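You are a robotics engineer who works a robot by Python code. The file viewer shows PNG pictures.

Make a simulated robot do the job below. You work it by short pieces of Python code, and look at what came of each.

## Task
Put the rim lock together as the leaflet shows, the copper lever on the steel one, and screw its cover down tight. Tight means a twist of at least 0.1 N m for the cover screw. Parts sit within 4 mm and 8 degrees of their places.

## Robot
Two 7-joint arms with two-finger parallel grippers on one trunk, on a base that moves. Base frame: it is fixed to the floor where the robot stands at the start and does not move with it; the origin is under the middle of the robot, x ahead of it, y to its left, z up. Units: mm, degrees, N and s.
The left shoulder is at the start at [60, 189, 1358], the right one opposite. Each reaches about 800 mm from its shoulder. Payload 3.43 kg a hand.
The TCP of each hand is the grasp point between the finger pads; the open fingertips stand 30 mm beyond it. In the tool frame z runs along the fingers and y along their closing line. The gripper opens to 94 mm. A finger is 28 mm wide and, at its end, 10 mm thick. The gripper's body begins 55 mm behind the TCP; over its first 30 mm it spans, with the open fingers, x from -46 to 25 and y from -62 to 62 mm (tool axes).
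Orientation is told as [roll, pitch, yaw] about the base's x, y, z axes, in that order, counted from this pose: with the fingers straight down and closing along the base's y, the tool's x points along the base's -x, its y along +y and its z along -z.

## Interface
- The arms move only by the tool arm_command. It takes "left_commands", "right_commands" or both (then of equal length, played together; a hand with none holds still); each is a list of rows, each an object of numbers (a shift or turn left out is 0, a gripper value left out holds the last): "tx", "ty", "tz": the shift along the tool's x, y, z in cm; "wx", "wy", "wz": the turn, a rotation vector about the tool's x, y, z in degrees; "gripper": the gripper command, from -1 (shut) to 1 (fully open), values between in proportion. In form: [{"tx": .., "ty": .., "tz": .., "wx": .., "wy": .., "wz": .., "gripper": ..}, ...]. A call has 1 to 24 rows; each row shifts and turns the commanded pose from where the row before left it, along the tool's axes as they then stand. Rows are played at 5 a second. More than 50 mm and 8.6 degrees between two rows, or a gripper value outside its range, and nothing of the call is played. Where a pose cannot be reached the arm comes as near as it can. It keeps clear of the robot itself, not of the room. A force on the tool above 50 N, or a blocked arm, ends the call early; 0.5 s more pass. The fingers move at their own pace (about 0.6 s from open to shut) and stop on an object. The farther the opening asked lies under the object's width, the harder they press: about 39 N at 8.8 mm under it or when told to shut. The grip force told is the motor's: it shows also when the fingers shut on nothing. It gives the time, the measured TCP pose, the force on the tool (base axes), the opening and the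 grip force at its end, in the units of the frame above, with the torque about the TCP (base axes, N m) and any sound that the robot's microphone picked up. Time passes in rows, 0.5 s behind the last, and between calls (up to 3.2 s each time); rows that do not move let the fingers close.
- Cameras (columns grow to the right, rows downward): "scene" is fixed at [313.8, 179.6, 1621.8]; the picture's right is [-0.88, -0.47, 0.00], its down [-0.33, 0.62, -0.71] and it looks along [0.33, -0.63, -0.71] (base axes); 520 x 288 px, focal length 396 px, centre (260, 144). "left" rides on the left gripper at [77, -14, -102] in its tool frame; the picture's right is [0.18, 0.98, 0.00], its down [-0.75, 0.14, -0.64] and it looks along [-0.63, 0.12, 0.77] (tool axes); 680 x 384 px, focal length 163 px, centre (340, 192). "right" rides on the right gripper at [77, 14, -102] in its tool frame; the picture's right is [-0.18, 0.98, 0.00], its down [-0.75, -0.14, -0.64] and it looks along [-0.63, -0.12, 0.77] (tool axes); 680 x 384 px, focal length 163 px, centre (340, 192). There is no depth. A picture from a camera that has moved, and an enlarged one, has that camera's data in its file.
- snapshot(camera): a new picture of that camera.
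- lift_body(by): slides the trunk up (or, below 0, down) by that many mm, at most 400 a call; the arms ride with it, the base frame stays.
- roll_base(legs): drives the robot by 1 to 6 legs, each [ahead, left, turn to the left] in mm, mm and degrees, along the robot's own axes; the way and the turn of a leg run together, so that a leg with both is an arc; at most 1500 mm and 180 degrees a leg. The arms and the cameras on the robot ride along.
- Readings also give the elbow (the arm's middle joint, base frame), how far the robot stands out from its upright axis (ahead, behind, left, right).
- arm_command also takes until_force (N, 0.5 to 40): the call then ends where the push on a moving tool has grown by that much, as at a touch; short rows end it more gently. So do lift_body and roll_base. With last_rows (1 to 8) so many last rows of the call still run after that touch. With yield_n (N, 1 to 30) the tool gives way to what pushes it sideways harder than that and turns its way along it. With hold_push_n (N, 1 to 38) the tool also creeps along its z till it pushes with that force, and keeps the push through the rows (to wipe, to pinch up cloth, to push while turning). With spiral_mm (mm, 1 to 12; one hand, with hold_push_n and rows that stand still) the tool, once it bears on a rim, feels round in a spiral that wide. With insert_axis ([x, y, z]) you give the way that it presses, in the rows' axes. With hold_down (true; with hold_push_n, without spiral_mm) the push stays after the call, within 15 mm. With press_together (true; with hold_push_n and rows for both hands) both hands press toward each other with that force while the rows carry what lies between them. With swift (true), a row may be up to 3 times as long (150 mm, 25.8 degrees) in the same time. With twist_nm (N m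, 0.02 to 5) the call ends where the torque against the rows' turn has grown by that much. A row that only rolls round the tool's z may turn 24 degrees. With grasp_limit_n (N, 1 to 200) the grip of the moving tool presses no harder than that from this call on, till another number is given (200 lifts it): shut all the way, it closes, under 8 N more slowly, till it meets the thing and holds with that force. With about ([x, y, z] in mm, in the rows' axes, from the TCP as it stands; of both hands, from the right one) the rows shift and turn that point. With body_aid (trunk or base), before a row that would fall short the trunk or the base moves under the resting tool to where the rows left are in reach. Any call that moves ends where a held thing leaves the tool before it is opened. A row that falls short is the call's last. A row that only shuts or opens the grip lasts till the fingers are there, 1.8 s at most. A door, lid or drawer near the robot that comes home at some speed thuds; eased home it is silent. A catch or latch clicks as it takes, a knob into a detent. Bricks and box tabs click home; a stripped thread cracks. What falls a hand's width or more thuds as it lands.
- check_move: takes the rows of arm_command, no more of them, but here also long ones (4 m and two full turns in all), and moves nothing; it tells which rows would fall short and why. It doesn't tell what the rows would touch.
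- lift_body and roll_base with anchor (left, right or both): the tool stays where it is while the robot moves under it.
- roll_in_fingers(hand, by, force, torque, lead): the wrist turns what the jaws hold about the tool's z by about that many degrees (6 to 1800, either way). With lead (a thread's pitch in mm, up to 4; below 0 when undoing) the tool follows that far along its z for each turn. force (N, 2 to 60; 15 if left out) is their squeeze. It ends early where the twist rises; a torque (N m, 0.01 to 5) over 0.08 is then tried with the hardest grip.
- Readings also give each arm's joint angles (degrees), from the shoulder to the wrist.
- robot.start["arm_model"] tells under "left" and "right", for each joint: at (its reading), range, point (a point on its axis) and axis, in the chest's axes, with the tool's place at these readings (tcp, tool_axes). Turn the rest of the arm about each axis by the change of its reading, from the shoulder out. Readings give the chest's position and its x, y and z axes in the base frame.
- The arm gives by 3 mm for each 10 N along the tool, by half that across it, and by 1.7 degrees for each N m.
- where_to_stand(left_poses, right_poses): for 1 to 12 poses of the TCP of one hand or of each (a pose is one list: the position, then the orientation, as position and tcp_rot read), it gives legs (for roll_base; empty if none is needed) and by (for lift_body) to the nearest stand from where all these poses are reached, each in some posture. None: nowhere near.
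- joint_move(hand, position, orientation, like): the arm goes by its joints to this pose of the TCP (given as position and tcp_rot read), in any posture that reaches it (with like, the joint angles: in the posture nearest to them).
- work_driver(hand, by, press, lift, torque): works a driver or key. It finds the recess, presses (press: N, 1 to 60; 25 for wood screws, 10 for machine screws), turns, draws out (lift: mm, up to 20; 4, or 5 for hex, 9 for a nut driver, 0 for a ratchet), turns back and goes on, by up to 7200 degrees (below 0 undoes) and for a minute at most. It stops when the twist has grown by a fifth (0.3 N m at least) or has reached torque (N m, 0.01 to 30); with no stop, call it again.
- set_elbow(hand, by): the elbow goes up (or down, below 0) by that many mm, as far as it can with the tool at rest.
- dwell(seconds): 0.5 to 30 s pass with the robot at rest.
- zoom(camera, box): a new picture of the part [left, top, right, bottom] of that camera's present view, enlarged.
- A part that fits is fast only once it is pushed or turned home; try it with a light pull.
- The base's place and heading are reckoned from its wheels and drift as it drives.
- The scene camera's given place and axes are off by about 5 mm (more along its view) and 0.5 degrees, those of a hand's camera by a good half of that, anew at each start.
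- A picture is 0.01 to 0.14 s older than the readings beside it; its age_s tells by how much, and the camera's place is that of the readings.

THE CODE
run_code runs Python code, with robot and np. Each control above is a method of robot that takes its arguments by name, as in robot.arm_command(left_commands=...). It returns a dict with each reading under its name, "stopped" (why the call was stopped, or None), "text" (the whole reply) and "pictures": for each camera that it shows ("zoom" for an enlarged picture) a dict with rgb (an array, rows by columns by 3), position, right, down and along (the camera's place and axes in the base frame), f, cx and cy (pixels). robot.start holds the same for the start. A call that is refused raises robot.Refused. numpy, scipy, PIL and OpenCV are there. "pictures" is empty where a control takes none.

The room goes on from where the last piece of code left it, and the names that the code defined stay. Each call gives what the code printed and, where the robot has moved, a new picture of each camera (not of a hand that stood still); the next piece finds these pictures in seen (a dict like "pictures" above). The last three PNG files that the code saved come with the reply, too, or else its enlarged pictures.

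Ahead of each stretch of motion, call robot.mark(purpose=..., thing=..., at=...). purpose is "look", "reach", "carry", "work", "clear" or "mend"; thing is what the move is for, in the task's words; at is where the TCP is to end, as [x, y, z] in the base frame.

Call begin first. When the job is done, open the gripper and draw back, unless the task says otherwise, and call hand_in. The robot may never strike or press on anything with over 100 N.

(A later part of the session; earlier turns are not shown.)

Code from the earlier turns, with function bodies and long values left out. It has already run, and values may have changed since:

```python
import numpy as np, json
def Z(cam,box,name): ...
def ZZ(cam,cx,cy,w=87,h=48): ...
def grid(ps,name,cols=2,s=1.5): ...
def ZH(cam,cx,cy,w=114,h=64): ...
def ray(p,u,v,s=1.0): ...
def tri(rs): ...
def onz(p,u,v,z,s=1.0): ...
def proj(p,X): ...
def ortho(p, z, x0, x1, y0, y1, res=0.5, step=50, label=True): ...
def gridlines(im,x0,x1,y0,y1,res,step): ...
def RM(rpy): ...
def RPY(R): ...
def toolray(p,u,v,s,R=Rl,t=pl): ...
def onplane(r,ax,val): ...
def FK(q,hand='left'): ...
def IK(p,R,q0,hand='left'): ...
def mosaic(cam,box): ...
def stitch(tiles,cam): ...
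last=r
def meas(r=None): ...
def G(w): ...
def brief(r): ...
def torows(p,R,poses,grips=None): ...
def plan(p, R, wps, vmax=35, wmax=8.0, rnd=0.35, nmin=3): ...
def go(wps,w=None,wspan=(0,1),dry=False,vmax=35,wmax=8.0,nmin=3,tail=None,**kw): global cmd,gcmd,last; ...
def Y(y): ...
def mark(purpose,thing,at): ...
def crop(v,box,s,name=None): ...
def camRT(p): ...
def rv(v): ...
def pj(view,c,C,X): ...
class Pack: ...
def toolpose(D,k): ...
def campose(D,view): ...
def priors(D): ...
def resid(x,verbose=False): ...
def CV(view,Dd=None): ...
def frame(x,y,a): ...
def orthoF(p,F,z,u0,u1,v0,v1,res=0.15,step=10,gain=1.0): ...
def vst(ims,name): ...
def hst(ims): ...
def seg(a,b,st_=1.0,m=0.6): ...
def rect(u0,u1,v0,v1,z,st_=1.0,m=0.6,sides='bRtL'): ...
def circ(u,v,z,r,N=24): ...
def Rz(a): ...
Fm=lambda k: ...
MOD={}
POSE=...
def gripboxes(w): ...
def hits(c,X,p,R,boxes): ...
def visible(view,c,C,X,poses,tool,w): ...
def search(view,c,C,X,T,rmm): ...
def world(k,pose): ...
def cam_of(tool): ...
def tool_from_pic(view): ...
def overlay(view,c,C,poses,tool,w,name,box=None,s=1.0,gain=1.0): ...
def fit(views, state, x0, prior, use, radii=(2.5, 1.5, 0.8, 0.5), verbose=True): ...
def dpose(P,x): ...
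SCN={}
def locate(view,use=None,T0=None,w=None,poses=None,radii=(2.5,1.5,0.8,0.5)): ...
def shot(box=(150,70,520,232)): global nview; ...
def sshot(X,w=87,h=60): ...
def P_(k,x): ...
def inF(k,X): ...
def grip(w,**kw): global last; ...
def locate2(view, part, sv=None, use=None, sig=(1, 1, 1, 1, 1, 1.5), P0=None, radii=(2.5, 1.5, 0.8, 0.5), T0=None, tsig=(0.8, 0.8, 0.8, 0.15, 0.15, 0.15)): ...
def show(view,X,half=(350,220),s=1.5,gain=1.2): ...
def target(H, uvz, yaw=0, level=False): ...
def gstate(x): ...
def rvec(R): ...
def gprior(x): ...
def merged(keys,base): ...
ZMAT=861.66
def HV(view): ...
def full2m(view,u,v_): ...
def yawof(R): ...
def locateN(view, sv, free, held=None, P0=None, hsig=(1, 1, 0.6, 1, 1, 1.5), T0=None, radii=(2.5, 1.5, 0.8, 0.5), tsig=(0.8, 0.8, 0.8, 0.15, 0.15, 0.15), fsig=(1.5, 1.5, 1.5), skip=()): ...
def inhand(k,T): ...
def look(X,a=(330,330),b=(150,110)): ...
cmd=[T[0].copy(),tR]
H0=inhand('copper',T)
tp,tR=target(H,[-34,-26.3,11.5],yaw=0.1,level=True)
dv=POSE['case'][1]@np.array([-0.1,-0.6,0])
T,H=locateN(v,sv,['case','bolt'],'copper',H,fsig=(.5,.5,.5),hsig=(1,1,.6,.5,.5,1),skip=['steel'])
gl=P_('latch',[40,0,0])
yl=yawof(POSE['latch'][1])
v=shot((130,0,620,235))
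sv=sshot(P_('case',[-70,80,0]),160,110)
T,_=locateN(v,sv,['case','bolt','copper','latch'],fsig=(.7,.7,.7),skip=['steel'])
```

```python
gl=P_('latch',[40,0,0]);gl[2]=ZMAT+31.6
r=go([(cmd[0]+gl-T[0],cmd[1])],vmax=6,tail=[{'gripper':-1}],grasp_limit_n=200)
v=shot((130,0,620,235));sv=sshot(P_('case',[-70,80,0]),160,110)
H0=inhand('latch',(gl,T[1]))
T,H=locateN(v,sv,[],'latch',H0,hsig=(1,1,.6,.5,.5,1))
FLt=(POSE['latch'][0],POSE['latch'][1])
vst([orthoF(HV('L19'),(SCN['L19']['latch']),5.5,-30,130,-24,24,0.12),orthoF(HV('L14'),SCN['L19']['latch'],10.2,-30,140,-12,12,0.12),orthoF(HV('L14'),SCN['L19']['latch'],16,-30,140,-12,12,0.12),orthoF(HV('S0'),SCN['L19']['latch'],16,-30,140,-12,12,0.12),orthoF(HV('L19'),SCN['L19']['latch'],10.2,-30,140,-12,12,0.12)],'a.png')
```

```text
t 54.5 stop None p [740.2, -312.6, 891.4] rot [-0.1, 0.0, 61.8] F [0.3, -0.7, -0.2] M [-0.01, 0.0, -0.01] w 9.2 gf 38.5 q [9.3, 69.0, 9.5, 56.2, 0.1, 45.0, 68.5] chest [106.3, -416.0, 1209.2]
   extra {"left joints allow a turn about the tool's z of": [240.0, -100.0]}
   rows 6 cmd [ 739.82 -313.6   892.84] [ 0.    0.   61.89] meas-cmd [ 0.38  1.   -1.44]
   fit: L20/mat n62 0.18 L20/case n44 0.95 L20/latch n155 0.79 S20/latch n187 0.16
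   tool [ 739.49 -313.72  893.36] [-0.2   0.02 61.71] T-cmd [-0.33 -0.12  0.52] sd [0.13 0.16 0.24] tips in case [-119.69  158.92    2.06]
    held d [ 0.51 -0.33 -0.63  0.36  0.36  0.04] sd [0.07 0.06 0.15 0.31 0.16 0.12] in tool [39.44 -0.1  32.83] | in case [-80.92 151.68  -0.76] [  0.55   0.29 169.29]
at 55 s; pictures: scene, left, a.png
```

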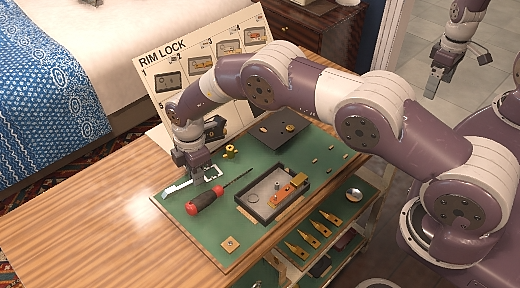

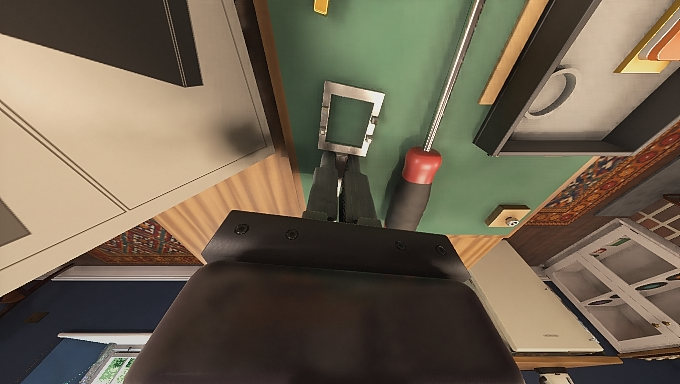

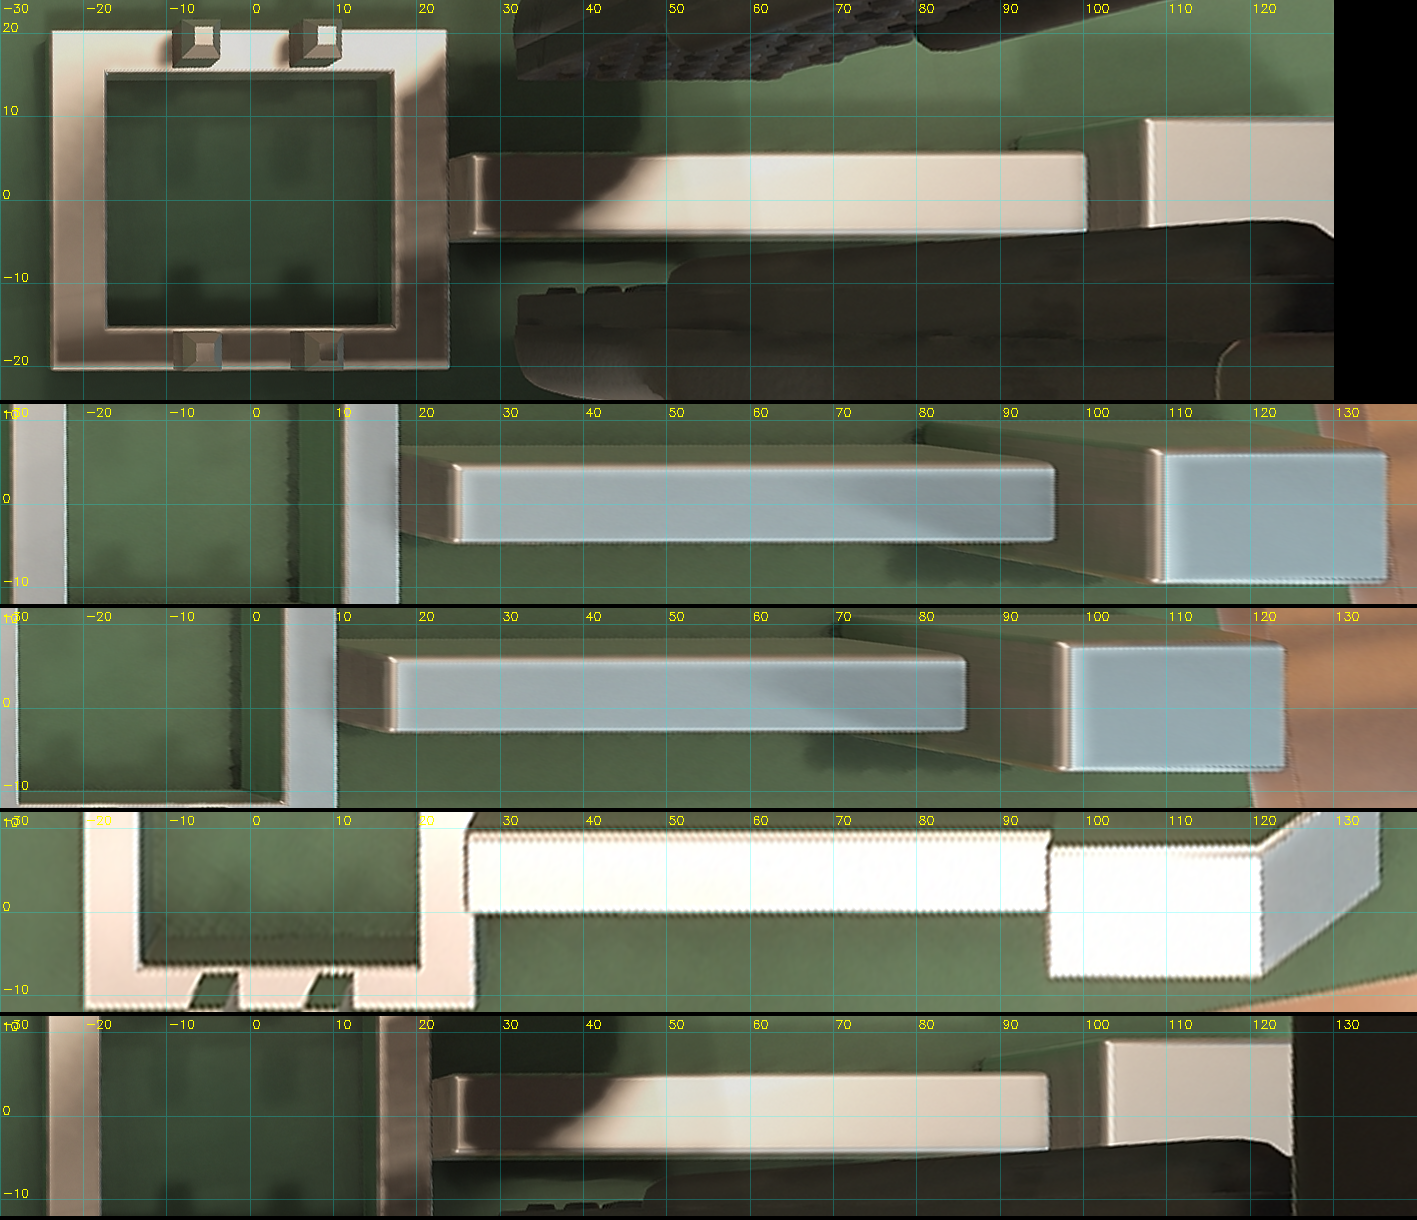

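```python
MOD['latch']['e']=np.vstack([rect(-23.9,23.9,-20.4,20.4,5.5,1.5),rect(-17.3,17.3,-15.4,15.4,5.5,1.5),rect(25,95,-4.7,4.7,10.3,2,sides='bt'),rect(95.6,121.5,-7.85,7.85,16.4,1.5)])
MOD['latch']['b'][4]=(23.8,95,-4.6,4.6,0,10.1)
H=(np.array([39.7,0,32.3]),Y(0).T@Rz(0)@Rz(0))
H=(H[0],H[1]);print(H[1])
tp,tR=target(H,[-62,19.3,3.86],yaw=0,level=True);print(tp,RPY(tR))
yt=RPY(tR)[2]
mark('carry','latch',tp)
go([(cmd[0]+[0,0,22],cmd[1],15),(cmd[0]+[-4,-1,48],Y(yl-10),18)])
assert last['left_width']>8
pm=(cmd[0]+tp+[0,0,42])/2
go([(pm,Y((yl-10+yt)/2)),(tp+[0,0,42],tR),(tp+[0,0,24],tR,9)],wmax=8.5)
v=shot((130,10,600,235));sv=sshot(P_('case',[-10,10,20]),100,90)
T,H=locateN(v,sv,['case'],'latch',H,fsig=(.5,.5,.5),hsig=(1,1,.6,.5,1,1),skip=['steel'])
vst([hst([show(v,P_('latch',[30,0,5]),(450,480),1.0),show(sv,P_('latch',[55,0,5]),(220,200),2)])],'a.png')
```

```text
[[-1.  0.  0.]
 [ 0.  1.  0.]
 [ 0.  0. -1.]]
[ 577.1  -364.57  897.46] [   0.      0.   -107.54]
t 56.2 stop None p [736.9, -314.9, 940.8] rot [0.0, 0.0, 52.0] F [0.3, -0.9, -1.1] M [0.0, 0.07, 0.01] w 9.2 gf 38.7 q [9.2, 61.5, 9.9, 61.2, 0.2, 47.4, 58.7] chest [106.6, -416.0, 1209.2]
   extra {"left joints allow a turn about the tool's z of": [230.0, -110.0]}
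   rows 6 cmd [ 735.82 -314.6   940.84] [ 0.    0.   51.89] meas-cmd [ 1.08 -0.3  -0.04]
t 61.1 stop None p [577.3, -363.7, 921.8] rot [0.0, 0.3, -107.6] F [-0.1, 0.6, -1.0] M [0.01, -0.01, 0.0] w 9.2 gf 39.6 q [-1.3, 39.5, 25.4, 96.5, -0.6, 18.4, -89.4] chest [106.1, -416.2, 1213.6]
   extra {"left joints allow a turn about the tool's z of": [80.0, -260.0]}
   rows 23 cmd [ 577.1  -364.57  921.46] [   0.      0.   -107.54] meas-cmd [0.2  0.87 0.34]
   fit: L21/mat n92 0.13 L21/case n145 0.65 L21/bolt n66 0.59 L21/copper n171 0.64 L21/latch n159 0.43 S21/case n128 0.22 S21/latch n159 0.19
   tool [ 576.93 -364.4   920.92] [   0.01    0.35 -107.47] T-cmd [-0.16  0.17 -0.54] sd [0.06 0.06 0.07] tips in case [-22.62  18.97  29.62]
    case d [0.02 0.12 0.  ] sd [0.06 0.06 0.07] in case [0. 0. 0.] 0.0
    held d [-0.11 -0.03 -0.28 -0.13  0.37  0.16] sd [0.07 0.05 0.16 0.27 0.25 0.14] in tool [39.81 -0.03 32.58] | in case [-62.44  18.89  27.29] [-0.12  0.72  0.23]
at 61 s; pictures: scene, left, a.png
```

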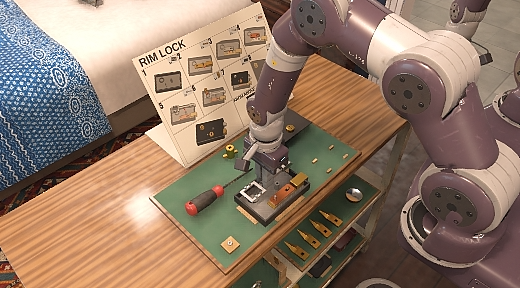

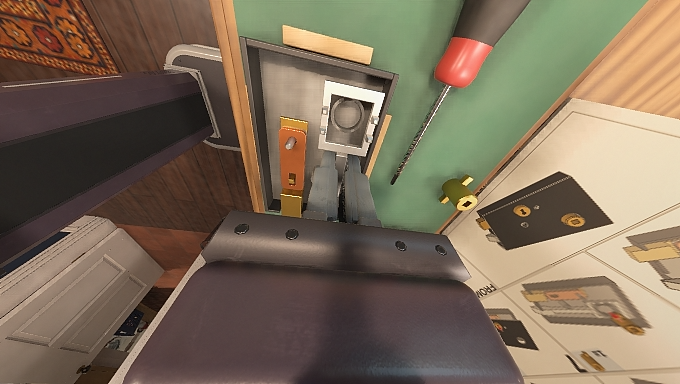

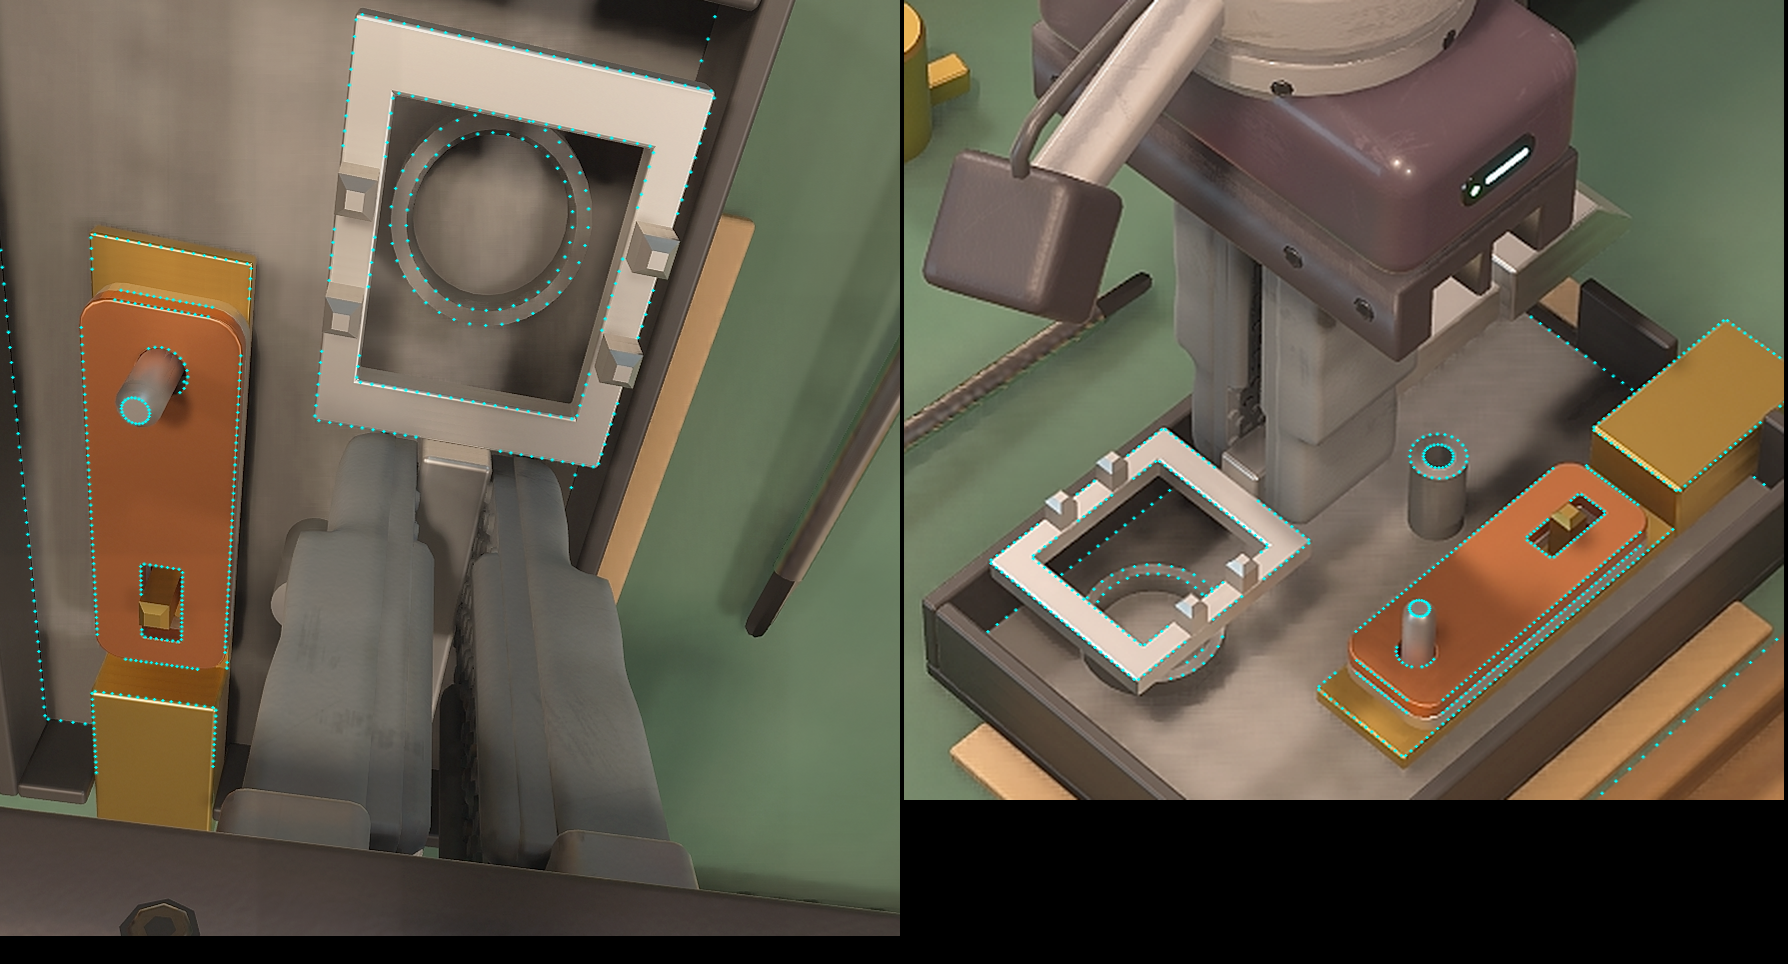

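```python
dv=POSE['case'][1]@np.array([0.4,0.25,0])
R2=POSE['case'][1]@rv([0,-0.35,-0.1])@POSE['case'][1].T@cmd[1]
r=go([(cmd[0]+dv+[0,0,-1.5],R2,1.5),(cmd[0]+dv+[0,0,-6],R2,3),(cmd[0]+dv+[0,0,-23.3],R2,4)],until_force=5)
v=shot((130,10,600,235));sv=sshot(P_('case',[-10,10,20]),100,90)
T,H=locateN(v,sv,['case'],'latch',H,fsig=(.5,.5,.5),hsig=(1,1,.6,.5,1,1),skip=['steel'])
vst([hst([show(v,P_('latch',[30,0,5]),(400,420),1.0),show(sv,P_('latch',[55,0,5]),(220,200),2)])],'a.png')
# follower measurement
FF=frame(708.4,-423.9,60)
vst([hst([orthoF(HV(k),FF,z,-28,28,-16,16,0.1,5) for k in('S0','L7','L14')]) for z in(895.5,877,871,861.7)],'b.png')
```

```text
t 63.5 stop stopped in row 10 (left hand): the force on the tool changed by as much as was asked; the commanded pose now lies on the row's line, as far along as the tool got p [577.4, -363.9, 902.8] rot [0.0, -0.4, -107.9] F [-0.1, 0.7, -1.9] M [0.03, 0.0, -0.02] w 9.2 gf 38.9 q [-1.1, 42.4, 26.1, 94.6, 1.5, 16.9, -92.2] chest [106.3, -416.1, 1213.6]
   extra {"left joints allow a turn about the tool's z of": [80.0, -260.0], 'stopped in row 10 (left hand)': "the force on the tool changed by as much as was asked; the commanded pose now lies on the row's line, as far along as the tool got"}
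   fit: L22/mat n40 0.11 L22/case n162 0.74 L22/bolt n47 1.00 L22/copper n170 0.87 L22/latch n161 0.31 S22/case n137 0.38 S22/latch n160 0.29
   tool [ 578.15 -364.95  902.6 ] [  -0.05   -0.28 -107.86] T-cmd [ 0.75 -1.05 -0.2 ] sd [0.06 0.07 0.08] tips in case [-21.97  20.09  11.3 ]
    case d [-0.13  0.22  0.11] sd [0.06 0.07 0.09] in case [0. 0. 0.] -0.0
    held d [ 0.08  0.01 -0.41 -0.24 -0.13 -0.05] sd [0.07 0.05 0.17 0.29 0.26 0.14] in tool [39.73 -0.02 32.98] | in case [-61.69  20.37   8.12] [-0.42 -0.04 -0.32]
at 63 s; pictures: scene, left, a.png, b.png
```

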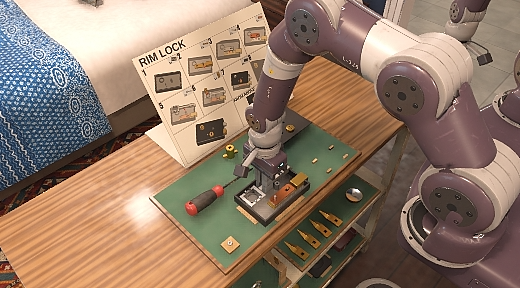

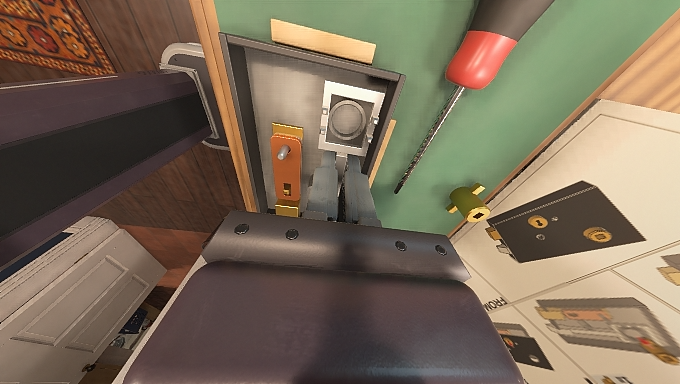

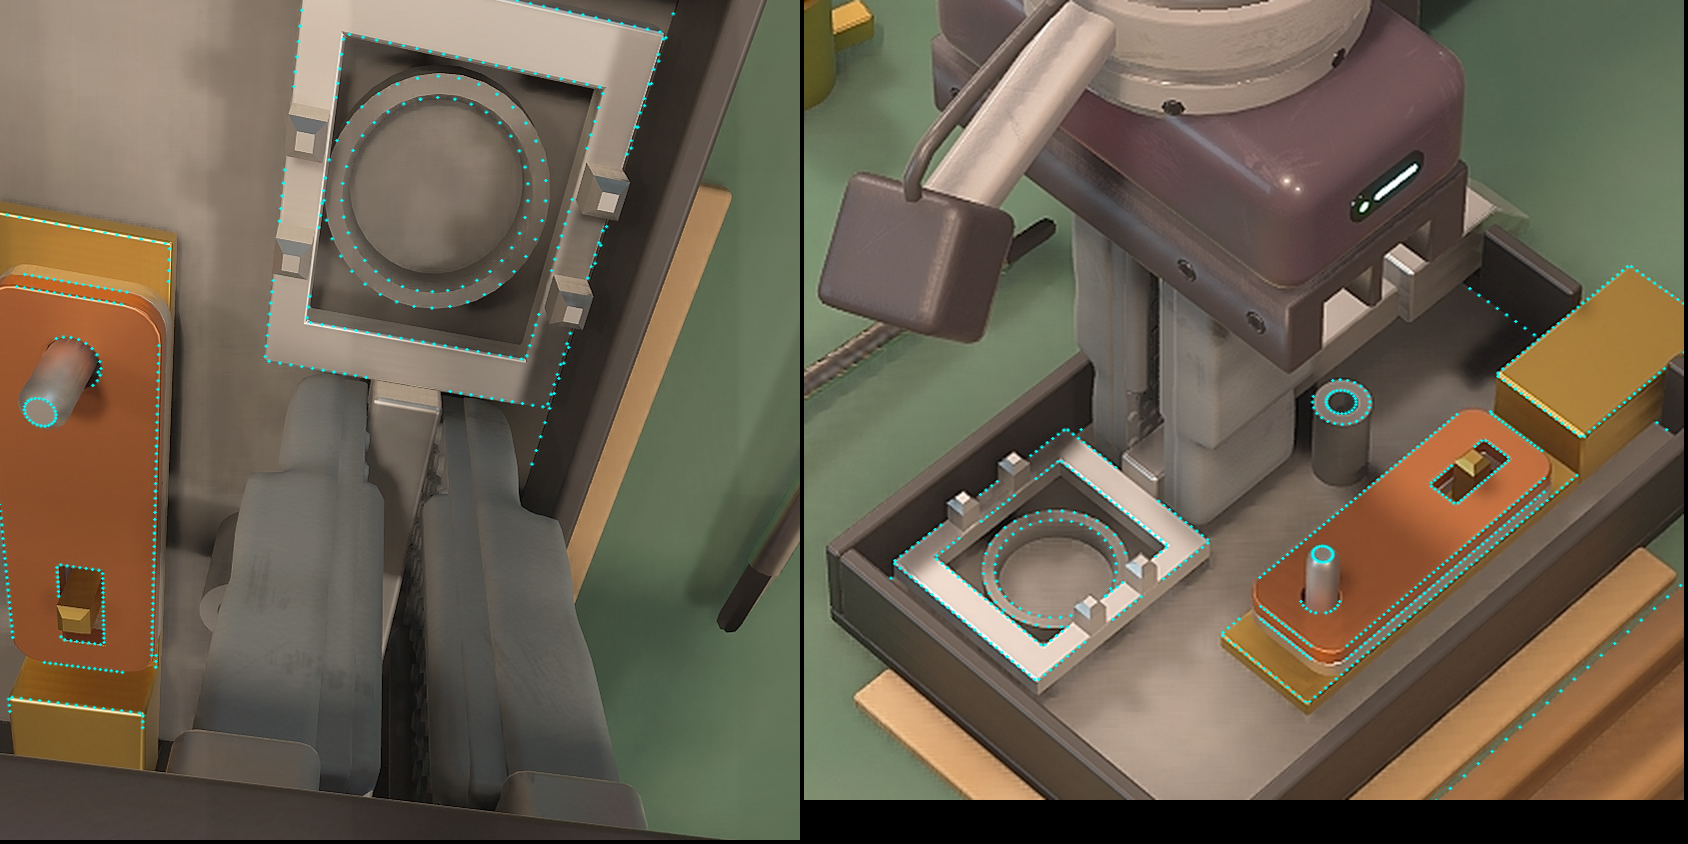

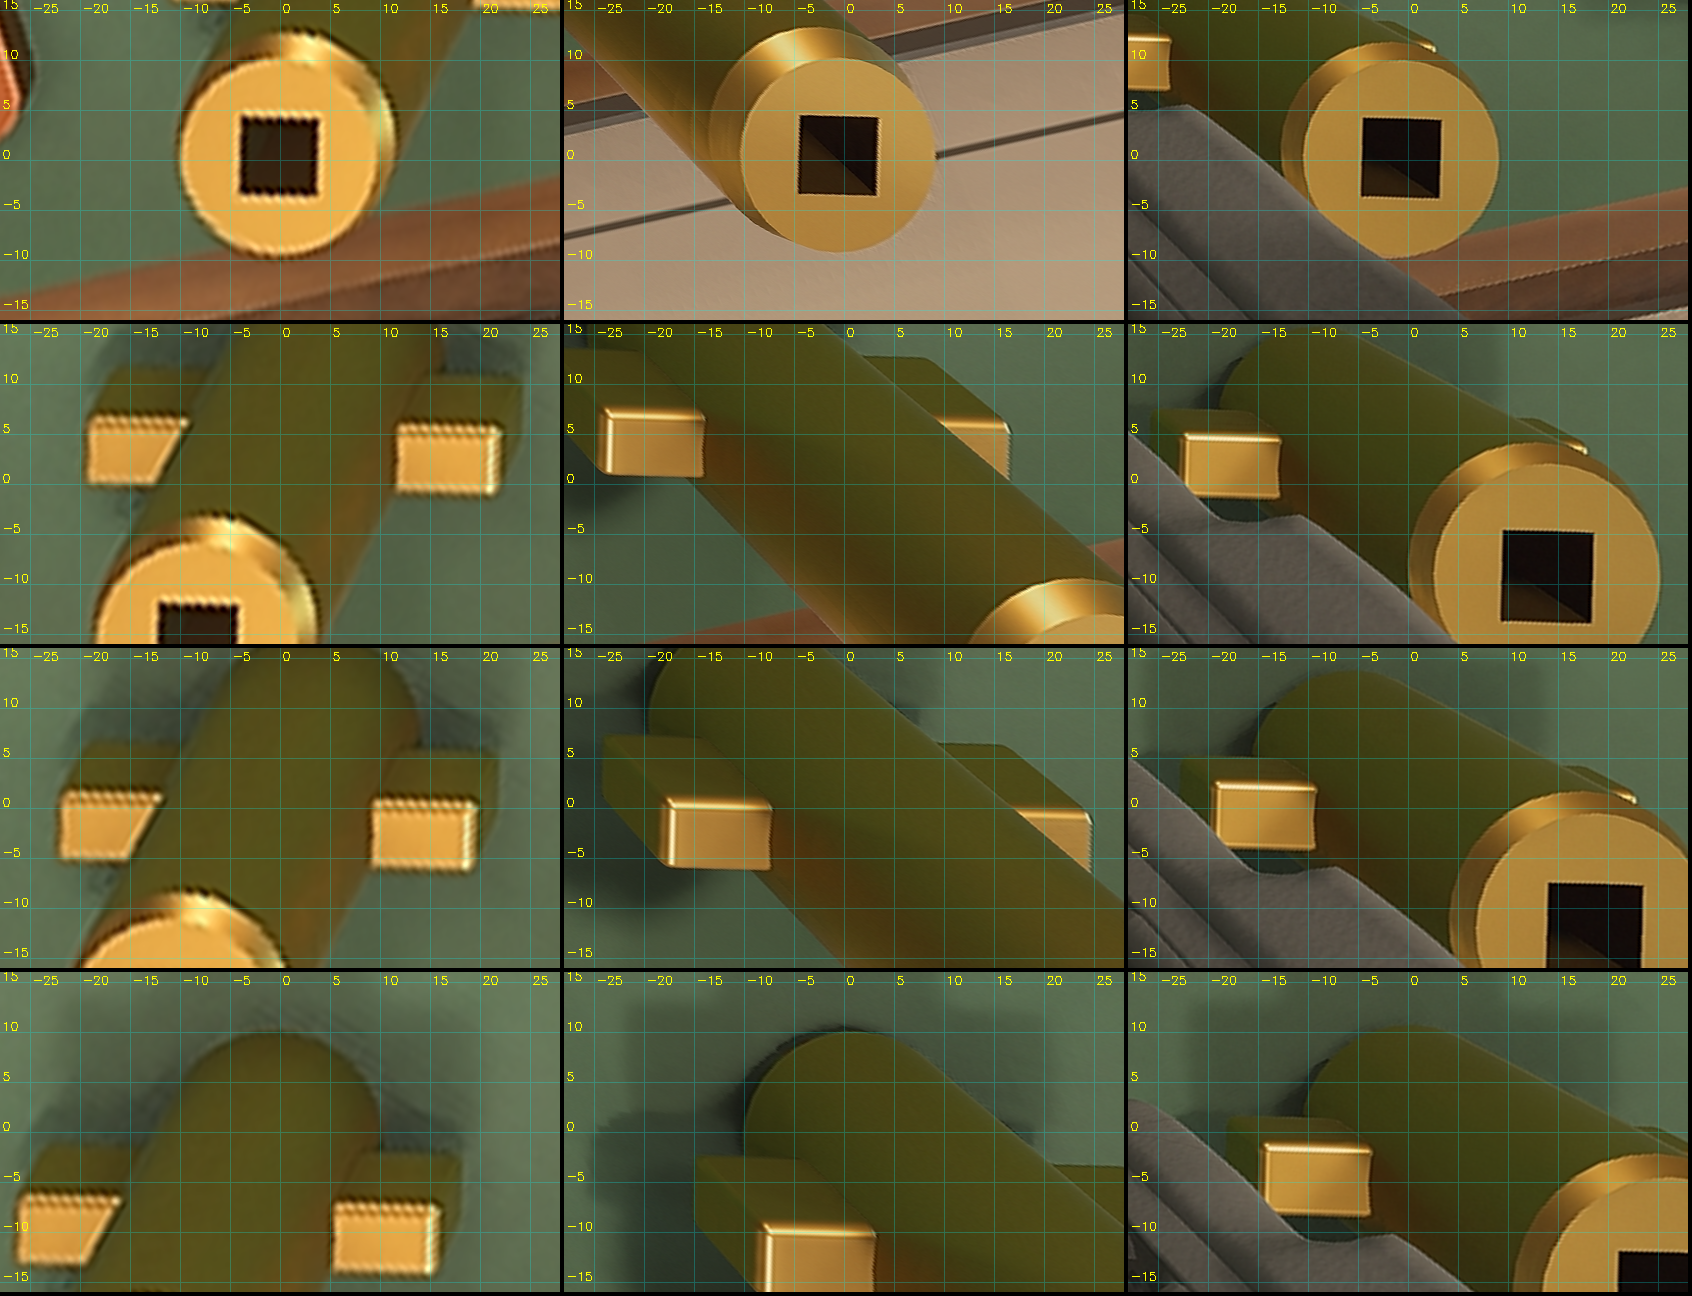

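```python
cmd=[T[0].copy(),R2]
dv=POSE['case'][1]@np.array([-0.1,-0.85,0])
r=go([(cmd[0]+dv,R2,0.7),(cmd[0]+dv+[0,0,-5.3],R2,2)],until_force=5)
v=shot((130,10,600,235));sv=sshot(P_('case',[-10,10,20]),100,90)
T,H=locateN(v,sv,['case'],'latch',H,fsig=(.5,.5,.5),hsig=(1,1,.6,.5,1,1),skip=['steel'])
vst([hst([show(v,P_('latch',[20,0,5]),(400,380),1.0),show(sv,P_('latch',[55,0,5]),(220,190),2)])],'a.png')
```

```text
t 65.0 stop None p [577.5, -363.6, 897.0] rot [0.0, -0.4, -107.7] F [0.5, -1.0, 0.0] M [0.11, -0.05, 0.04] w 9.2 gf 38.9 q [-1.0, 43.1, 26.4, 94.2, 1.5, 16.2, -92.1] chest [106.3, -416.2, 1213.6]
   extra {"left joints allow a turn about the tool's z of": [80.0, -260.0]}
   rows 7 cmd [ 577.37 -364.6   897.3 ] [   0.     -0.35 -107.64] meas-cmd [ 0.13  1.   -0.3 ]
   fit: L23/mat n37 0.19 L23/case n174 0.61 L23/bolt n25 0.44 L23/copper n170 0.99 L23/latch n158 0.56 S23/case n141 0.37 S23/latch n159 0.18
   tool [ 577.16 -364.73  897.38] [  -0.01   -0.25 -107.77] T-cmd [-0.21 -0.13  0.08] sd [0.06 0.07 0.08] tips in case [-21.95  19.12   6.08]
    case d [ 0.06 -0.01  0.02] sd [0.07 0.08 0.09] in case [0. 0. 0.] -0.0
    held d [-0.02 -0.02  0.26 -0.04  0.13  0.02] sd [0.07 0.06 0.17 0.28 0.27 0.15] in tool [39.75 -0.04 32.72] | in case [-61.68  19.32   3.18] [-0.42  0.12 -0.23]
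at 65 s; pictures: scene, left, a.png
```

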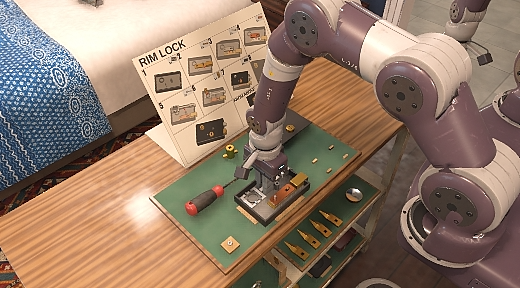

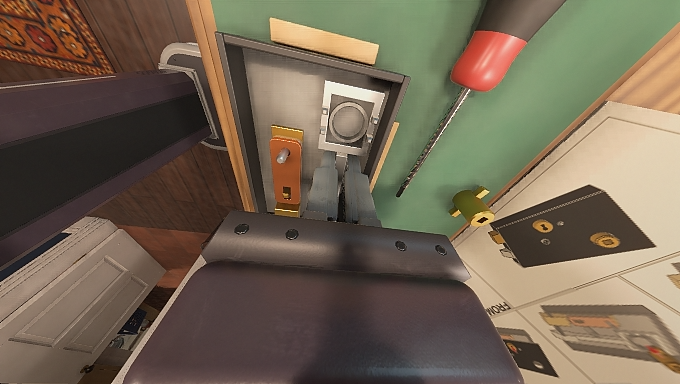

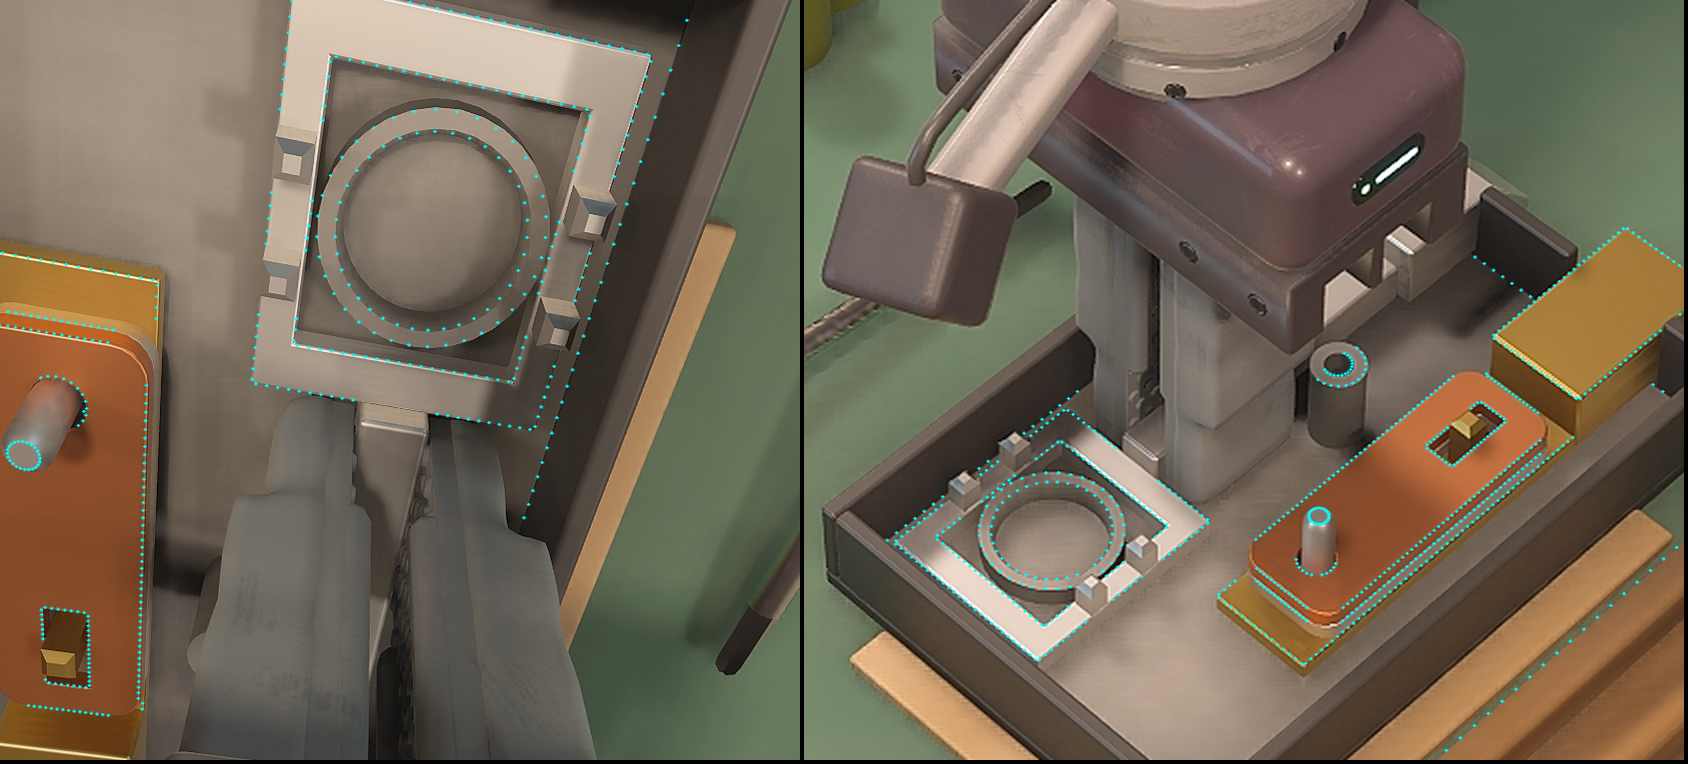

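```python
MOD['fol']=dict(e=np.vstack([circ(0,0,33.65,9.9,40),rect(-4,4,-4,4,33.65,0.7),rect(11.5,20.8,-3.3,3.3,12,0.8,sides='bRt'),rect(-20.8,-11.5,-3.3,3.3,12,0.8,sides='btL')]),
   b=[(-11.2*np.cos(a),11.2*np.cos(a),-11.2*np.sin(a),11.2*np.sin(a),0,33.3) for a in np.radians([12,28,45,62,78])]+[(-20.8,20.8,-3.3,3.3,6,11.9)])
POSE['fol']=(FF[0]+FF[1]@[-0.6,0.3,ZMAT],Rz(59.2))
mark('clear','latch',cmd[0]+[0,0,40])
grip(15)
gf=P_('fol',[0,0,20+30]);yf=59.2-180
mark('reach','follower',gf)
go([(cmd[0]+[0,0,42],cmd[1],14),(gf+[0,0,36],Y(yf)),(gf+[0,0,18],Y(yf),12)],w=36,wspan=(0.42,1))
POSE['latch']=(P_('case',[-61.7,19.3,3.86]),POSE['case'][1])
v=shot((100,0,560,235));sv=sshot(P_('case',[-20,70,10]),130,130)
T,_=locateN(v,sv,['case','latch','fol'],fsig=(.7,.7,1),skip=['steel'])
print(inF('fol',T[0]))
vst([show(v,gf+[0,0,-30],(600,300),1),show(sv,P_('case',[-15,0,10]),(240,190),2.4)],'a.png')
```

```text
t 65.7 stop None p [577.9, -364.4, 896.8] rot [-0.2, -0.3, -107.8] F [1.0, -0.8, 0.3] M [0.03, -0.04, -0.01] w 15.4 gf 0.0 q [-1.1, 43.2, 26.4, 94.2, 1.3, 16.2, -91.8] chest [106.1, -416.1, 1213.6]
   extra {'left_mean force': [0.09, -0.1, -0.54], 'right_mean force': [-0.11, 0.16, 0.02], "left joints allow a turn about the tool's z of": [80.0, -260.0]}
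t 68.4 stop None p [707.1, -425.1, 930.2] rot [-0.1, -0.1, -120.9] F [0.4, -0.3, -1.4] M [0.02, 0.03, -0.01] w 36.5 gf 0.1 q [-3.3, 63.0, 9.7, 61.7, 0.0, 45.4, -101.5] chest [106.5, -416.4, 1213.6]
   extra {"left joints allow a turn about the tool's z of": [70.0, -270.0]}
   rows 11 cmd [ 707.84 -424.27  929.66] [   0.     0.  -120.8] meas-cmd [-0.74 -0.83  0.54]
   fit: L24/mat n29 0.68 L24/case n164 0.47 L24/bolt n99 0.42 L24/copper n157 0.75 L24/latch n213 0.58 L24/cover n15 0.68 L24/fol n110 0.51 S24/case n199 0.14 S24/latch n251 0.42 S24/fol n47 0.21
   tool [ 706.69 -424.48  930.04] [   0.25    0.3  -120.77] T-cmd [-1.15 -0.21  0.38] sd [0.09 0.17 0.15] tips in case [ -4.17 161.05  38.74]
    case d [ 0.   -0.3  -0.08] sd [0.05 0.05 0.07] in case [0. 0. 0.] -0.0
    latch d [-0.43 -0.15 -0.05] sd [0.05 0.07 0.06] in case [-62.16  19.36   3.86] 0.03
    fol d [ 0.37 -0.22 -0.92] sd [0.12 0.1  0.36] in case [ -4.9  162.22   0.36] 165.77
[-1.15  1.08 68.38]
at 68 s; pictures: scene, left, a.png
```

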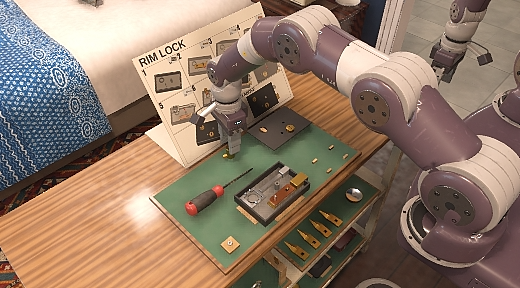

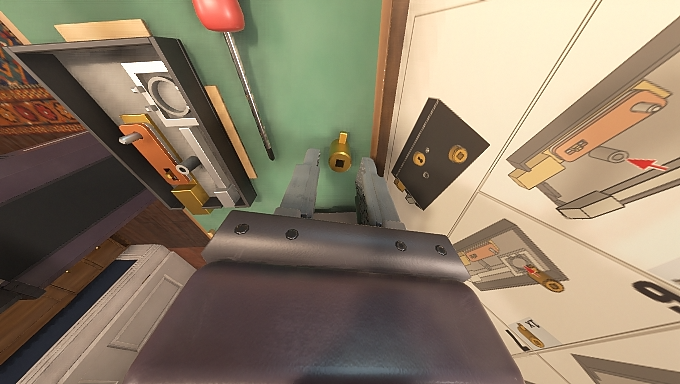

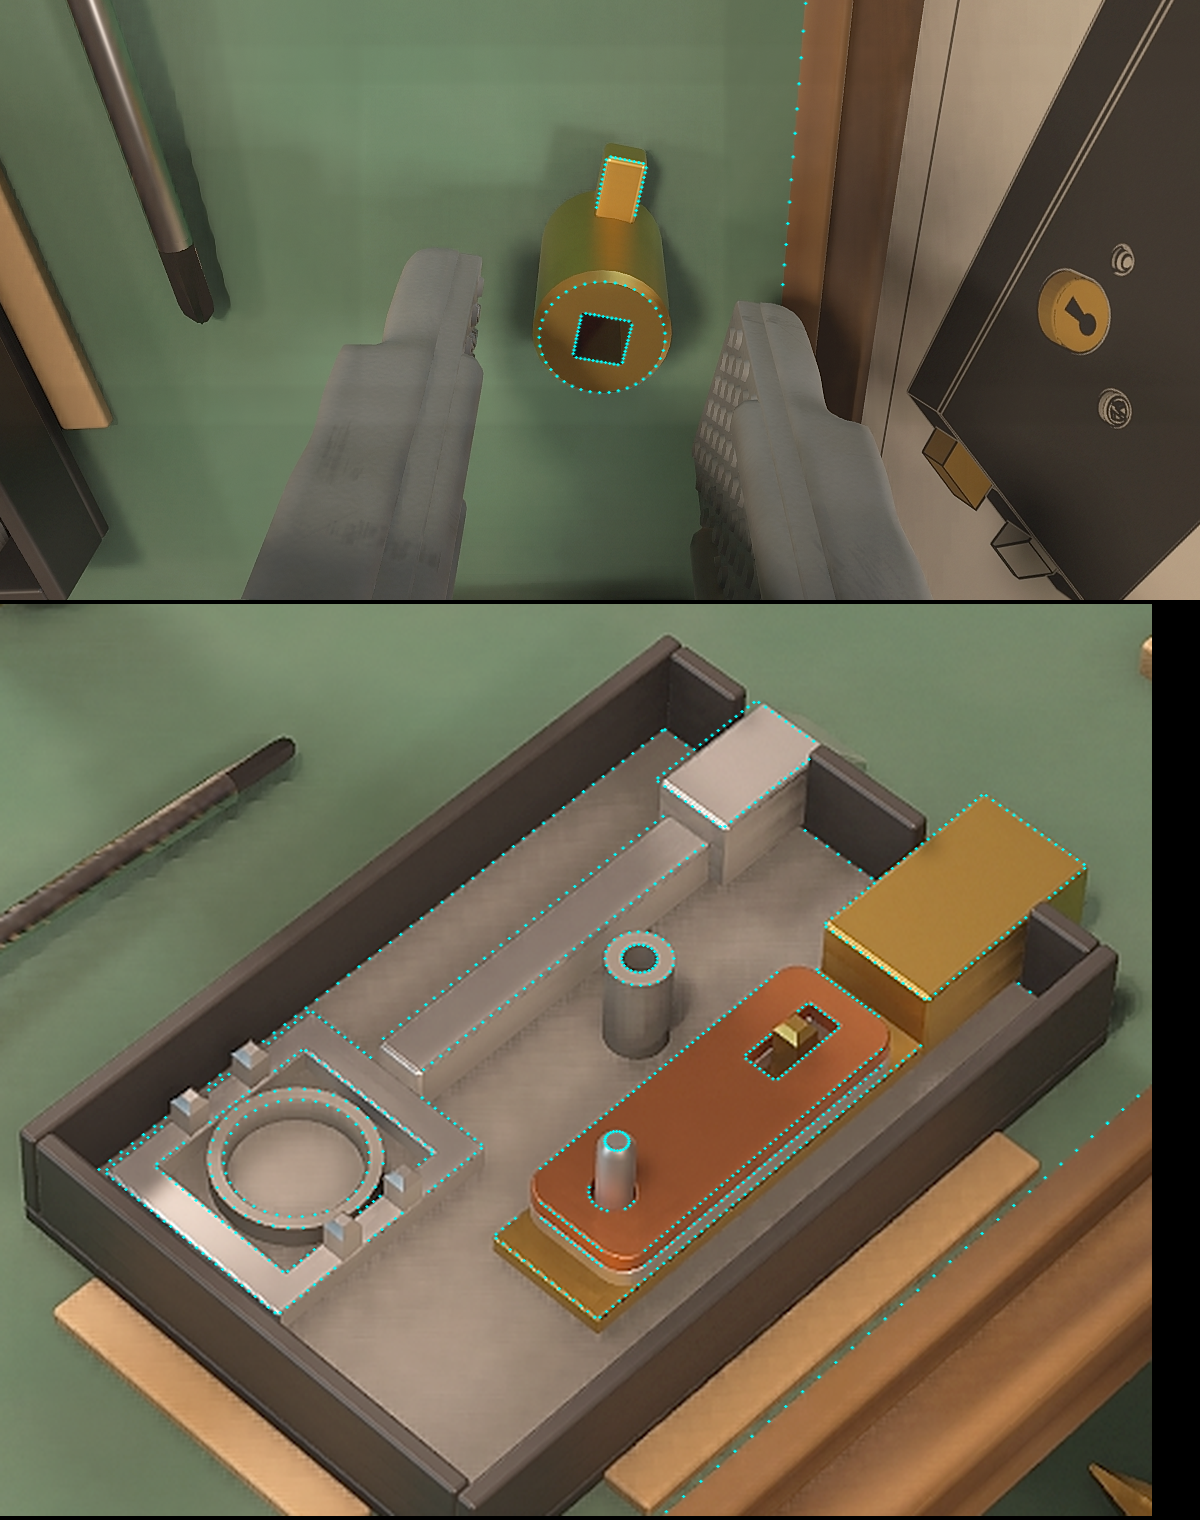

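```python
TS=(.8,.8,.8,.04,.04,.04)
T,_=locateN(v,sv,['case','latch','fol'],fsig=(.7,.7,1),skip=['steel'],tsig=TS)
gf=P_('fol',[0,0,50])
mark('reach','follower',gf)
r=go([(cmd[0]+gf-T[0],cmd[1])],vmax=8,tail=[{'gripper':-1}],grasp_limit_n=25)
v=shot((100,0,560,235));sv=sshot(P_('case',[-20,70,10]),130,130)
H0=inhand('fol',(gf,T[1]))
T,H=locateN(v,sv,[],'fol',H0,hsig=(1,1,.4,.3,.3,1),skip=['steel'],tsig=TS)
assert 20<last['left_width']<24
tp,tR=target(H,[-61.9,19.3,4.4],yaw=-90,level=True);print(tp,RPY(tR))
mark('carry','follower',tp)
go([(cmd[0]+[0,0,38],cmd[1],18),(tp+[0,0,38],tR),(tp+[0,0,8.5],tR,10)])
v=shot((130,10,600,235));sv=sshot(P_('case',[-40,10,20]),100,90)
T,H=locateN(v,sv,['case','latch'],'fol',H,fsig=(.5,.5,.5),hsig=(1,1,.4,.3,.3,1),skip=['steel'],tsig=TS)
look(P_('fol',[0,0,10]),(330,300),(130,130))
```

```text
fit: L24/mat n37 0.86 L24/case n145 0.52 L24/bolt n73 0.61 L24/copper n157 0.70 L24/latch n208 0.46 L24/cover n15 0.18 L24/fol n110 0.43 S24/case n198 0.19 S24/latch n232 0.67 S24/fol n47 0.62
   tool [ 707.15 -424.68  929.19] [  -0.04   -0.01 -120.88] T-cmd [-0.69 -0.41 -0.47] sd [0.1 0.1 0.1] tips in case [ -4.27 161.3   37.89]
    case d [-0.01  0.06 -0.1 ] sd [0.05 0.06 0.07] in case [0. 0. 0.] -0.0
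    latch d [-0.    0.41 -0.26] sd [0.05 0.08 0.07] in case [-62.19  19.6    3.86] -0.13
    fol d [ 0.29 -0.2   0.03] sd [0.11 0.11 0.36] in case [ -5.41 162.42   0.36] 165.89
t 70.7 stop None p [708.0, -424.2, 911.6] rot [-0.2, 0.0, -120.9] F [-1.3, -0.6, 2.0] M [-0.04, 0.09, 0.03] w 21.0 gf 22.2 q [-3.2, 65.8, 9.6, 59.7, -0.1, 45.0, -101.5] chest [106.1, -416.5, 1213.6]
   extra {"left joints allow a turn about the tool's z of": [70.0, -270.0]}
   rows 6 cmd [ 709.23 -423.52  912.13] [   0.     0.  -120.8] meas-cmd [-1.23 -0.68 -0.53]
   fit: L25/mat n33 1.19 L25/case n119 0.46 L25/bolt n69 0.71 L25/copper n158 1.07 L25/latch n179 0.48 L25/fol n98 0.51 S25/fol n29 0.40
   tool [ 708.35 -423.92  912.47] [  -0.18    0.07 -120.88] T-cmd [-0.88 -0.4   0.35] sd [0.1  0.1  0.11] tips in case [ -5.41 162.16  21.17]
    held d [-0.46  0.07 -0.94 -0.06  0.08 -0.39] sd [0.19 0.17 0.25 0.27 0.27 0.47] in tool [-0.45 -0.04 50.94] | in case [ -5.02 161.96   0.23] [  0.08  -0.   165.51]
[ 588.76 -326.66  916.64] [  0.     0.   -16.39]
t 75.1 stop None p [588.4, -327.7, 926.0] rot [0.0, 0.1, -16.3] F [0.0, 0.3, -0.7] M [-0.01, 0.03, 0.0] w 21.0 gf 22.7 q [4.7, 38.0, 27.3, 94.9, 0.2, 19.6, -5.1] chest [106.2, -416.0, 1213.6]
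   extra {"left joints allow a turn about the tool's z of": [160.0, -170.0]}
   rows 21 cmd [ 588.76 -326.66  925.14] [  0.     0.   -16.39] meas-cmd [-0.36 -1.04  0.86]
   fit: L26/mat n108 0.37 L26/case n138 0.45 L26/bolt n156 0.64 L26/copper n175 0.77 L26/latch n188 0.37 L26/cover n122 0.31 L26/fol n98 0.52 S26/case n112 0.14 S26/latch n154 0.28 S26/fol n40 0.24
   tool [ 588.39 -326.97  924.86] [ -0.05   0.1  -16.32] T-cmd [-0.37 -0.31 -0.28] sd [0.03 0.04 0.04] tips in case [-61.49  18.69  33.56]
    case d [ 0.03 -0.06  0.08] sd [0.05 0.05 0.08] in case [0. 0. 0.] -0.0
    latch d [ 0.09 -0.6  -0.04] sd [0.06 0.05 0.05] in case [-62.11  19.16   3.86] -0.26
    held d [-0.01  0.07 -0.14  0.05 -0.08  0.27] sd [0.2  0.17 0.2  0.27 0.27 0.46] in tool [-0.47 -0.1  51.08] | in case [-61.38  19.12  12.48] [ -0.01  -0.11 -89.75]
at 75 s; pictures: scene, left, a.png
```

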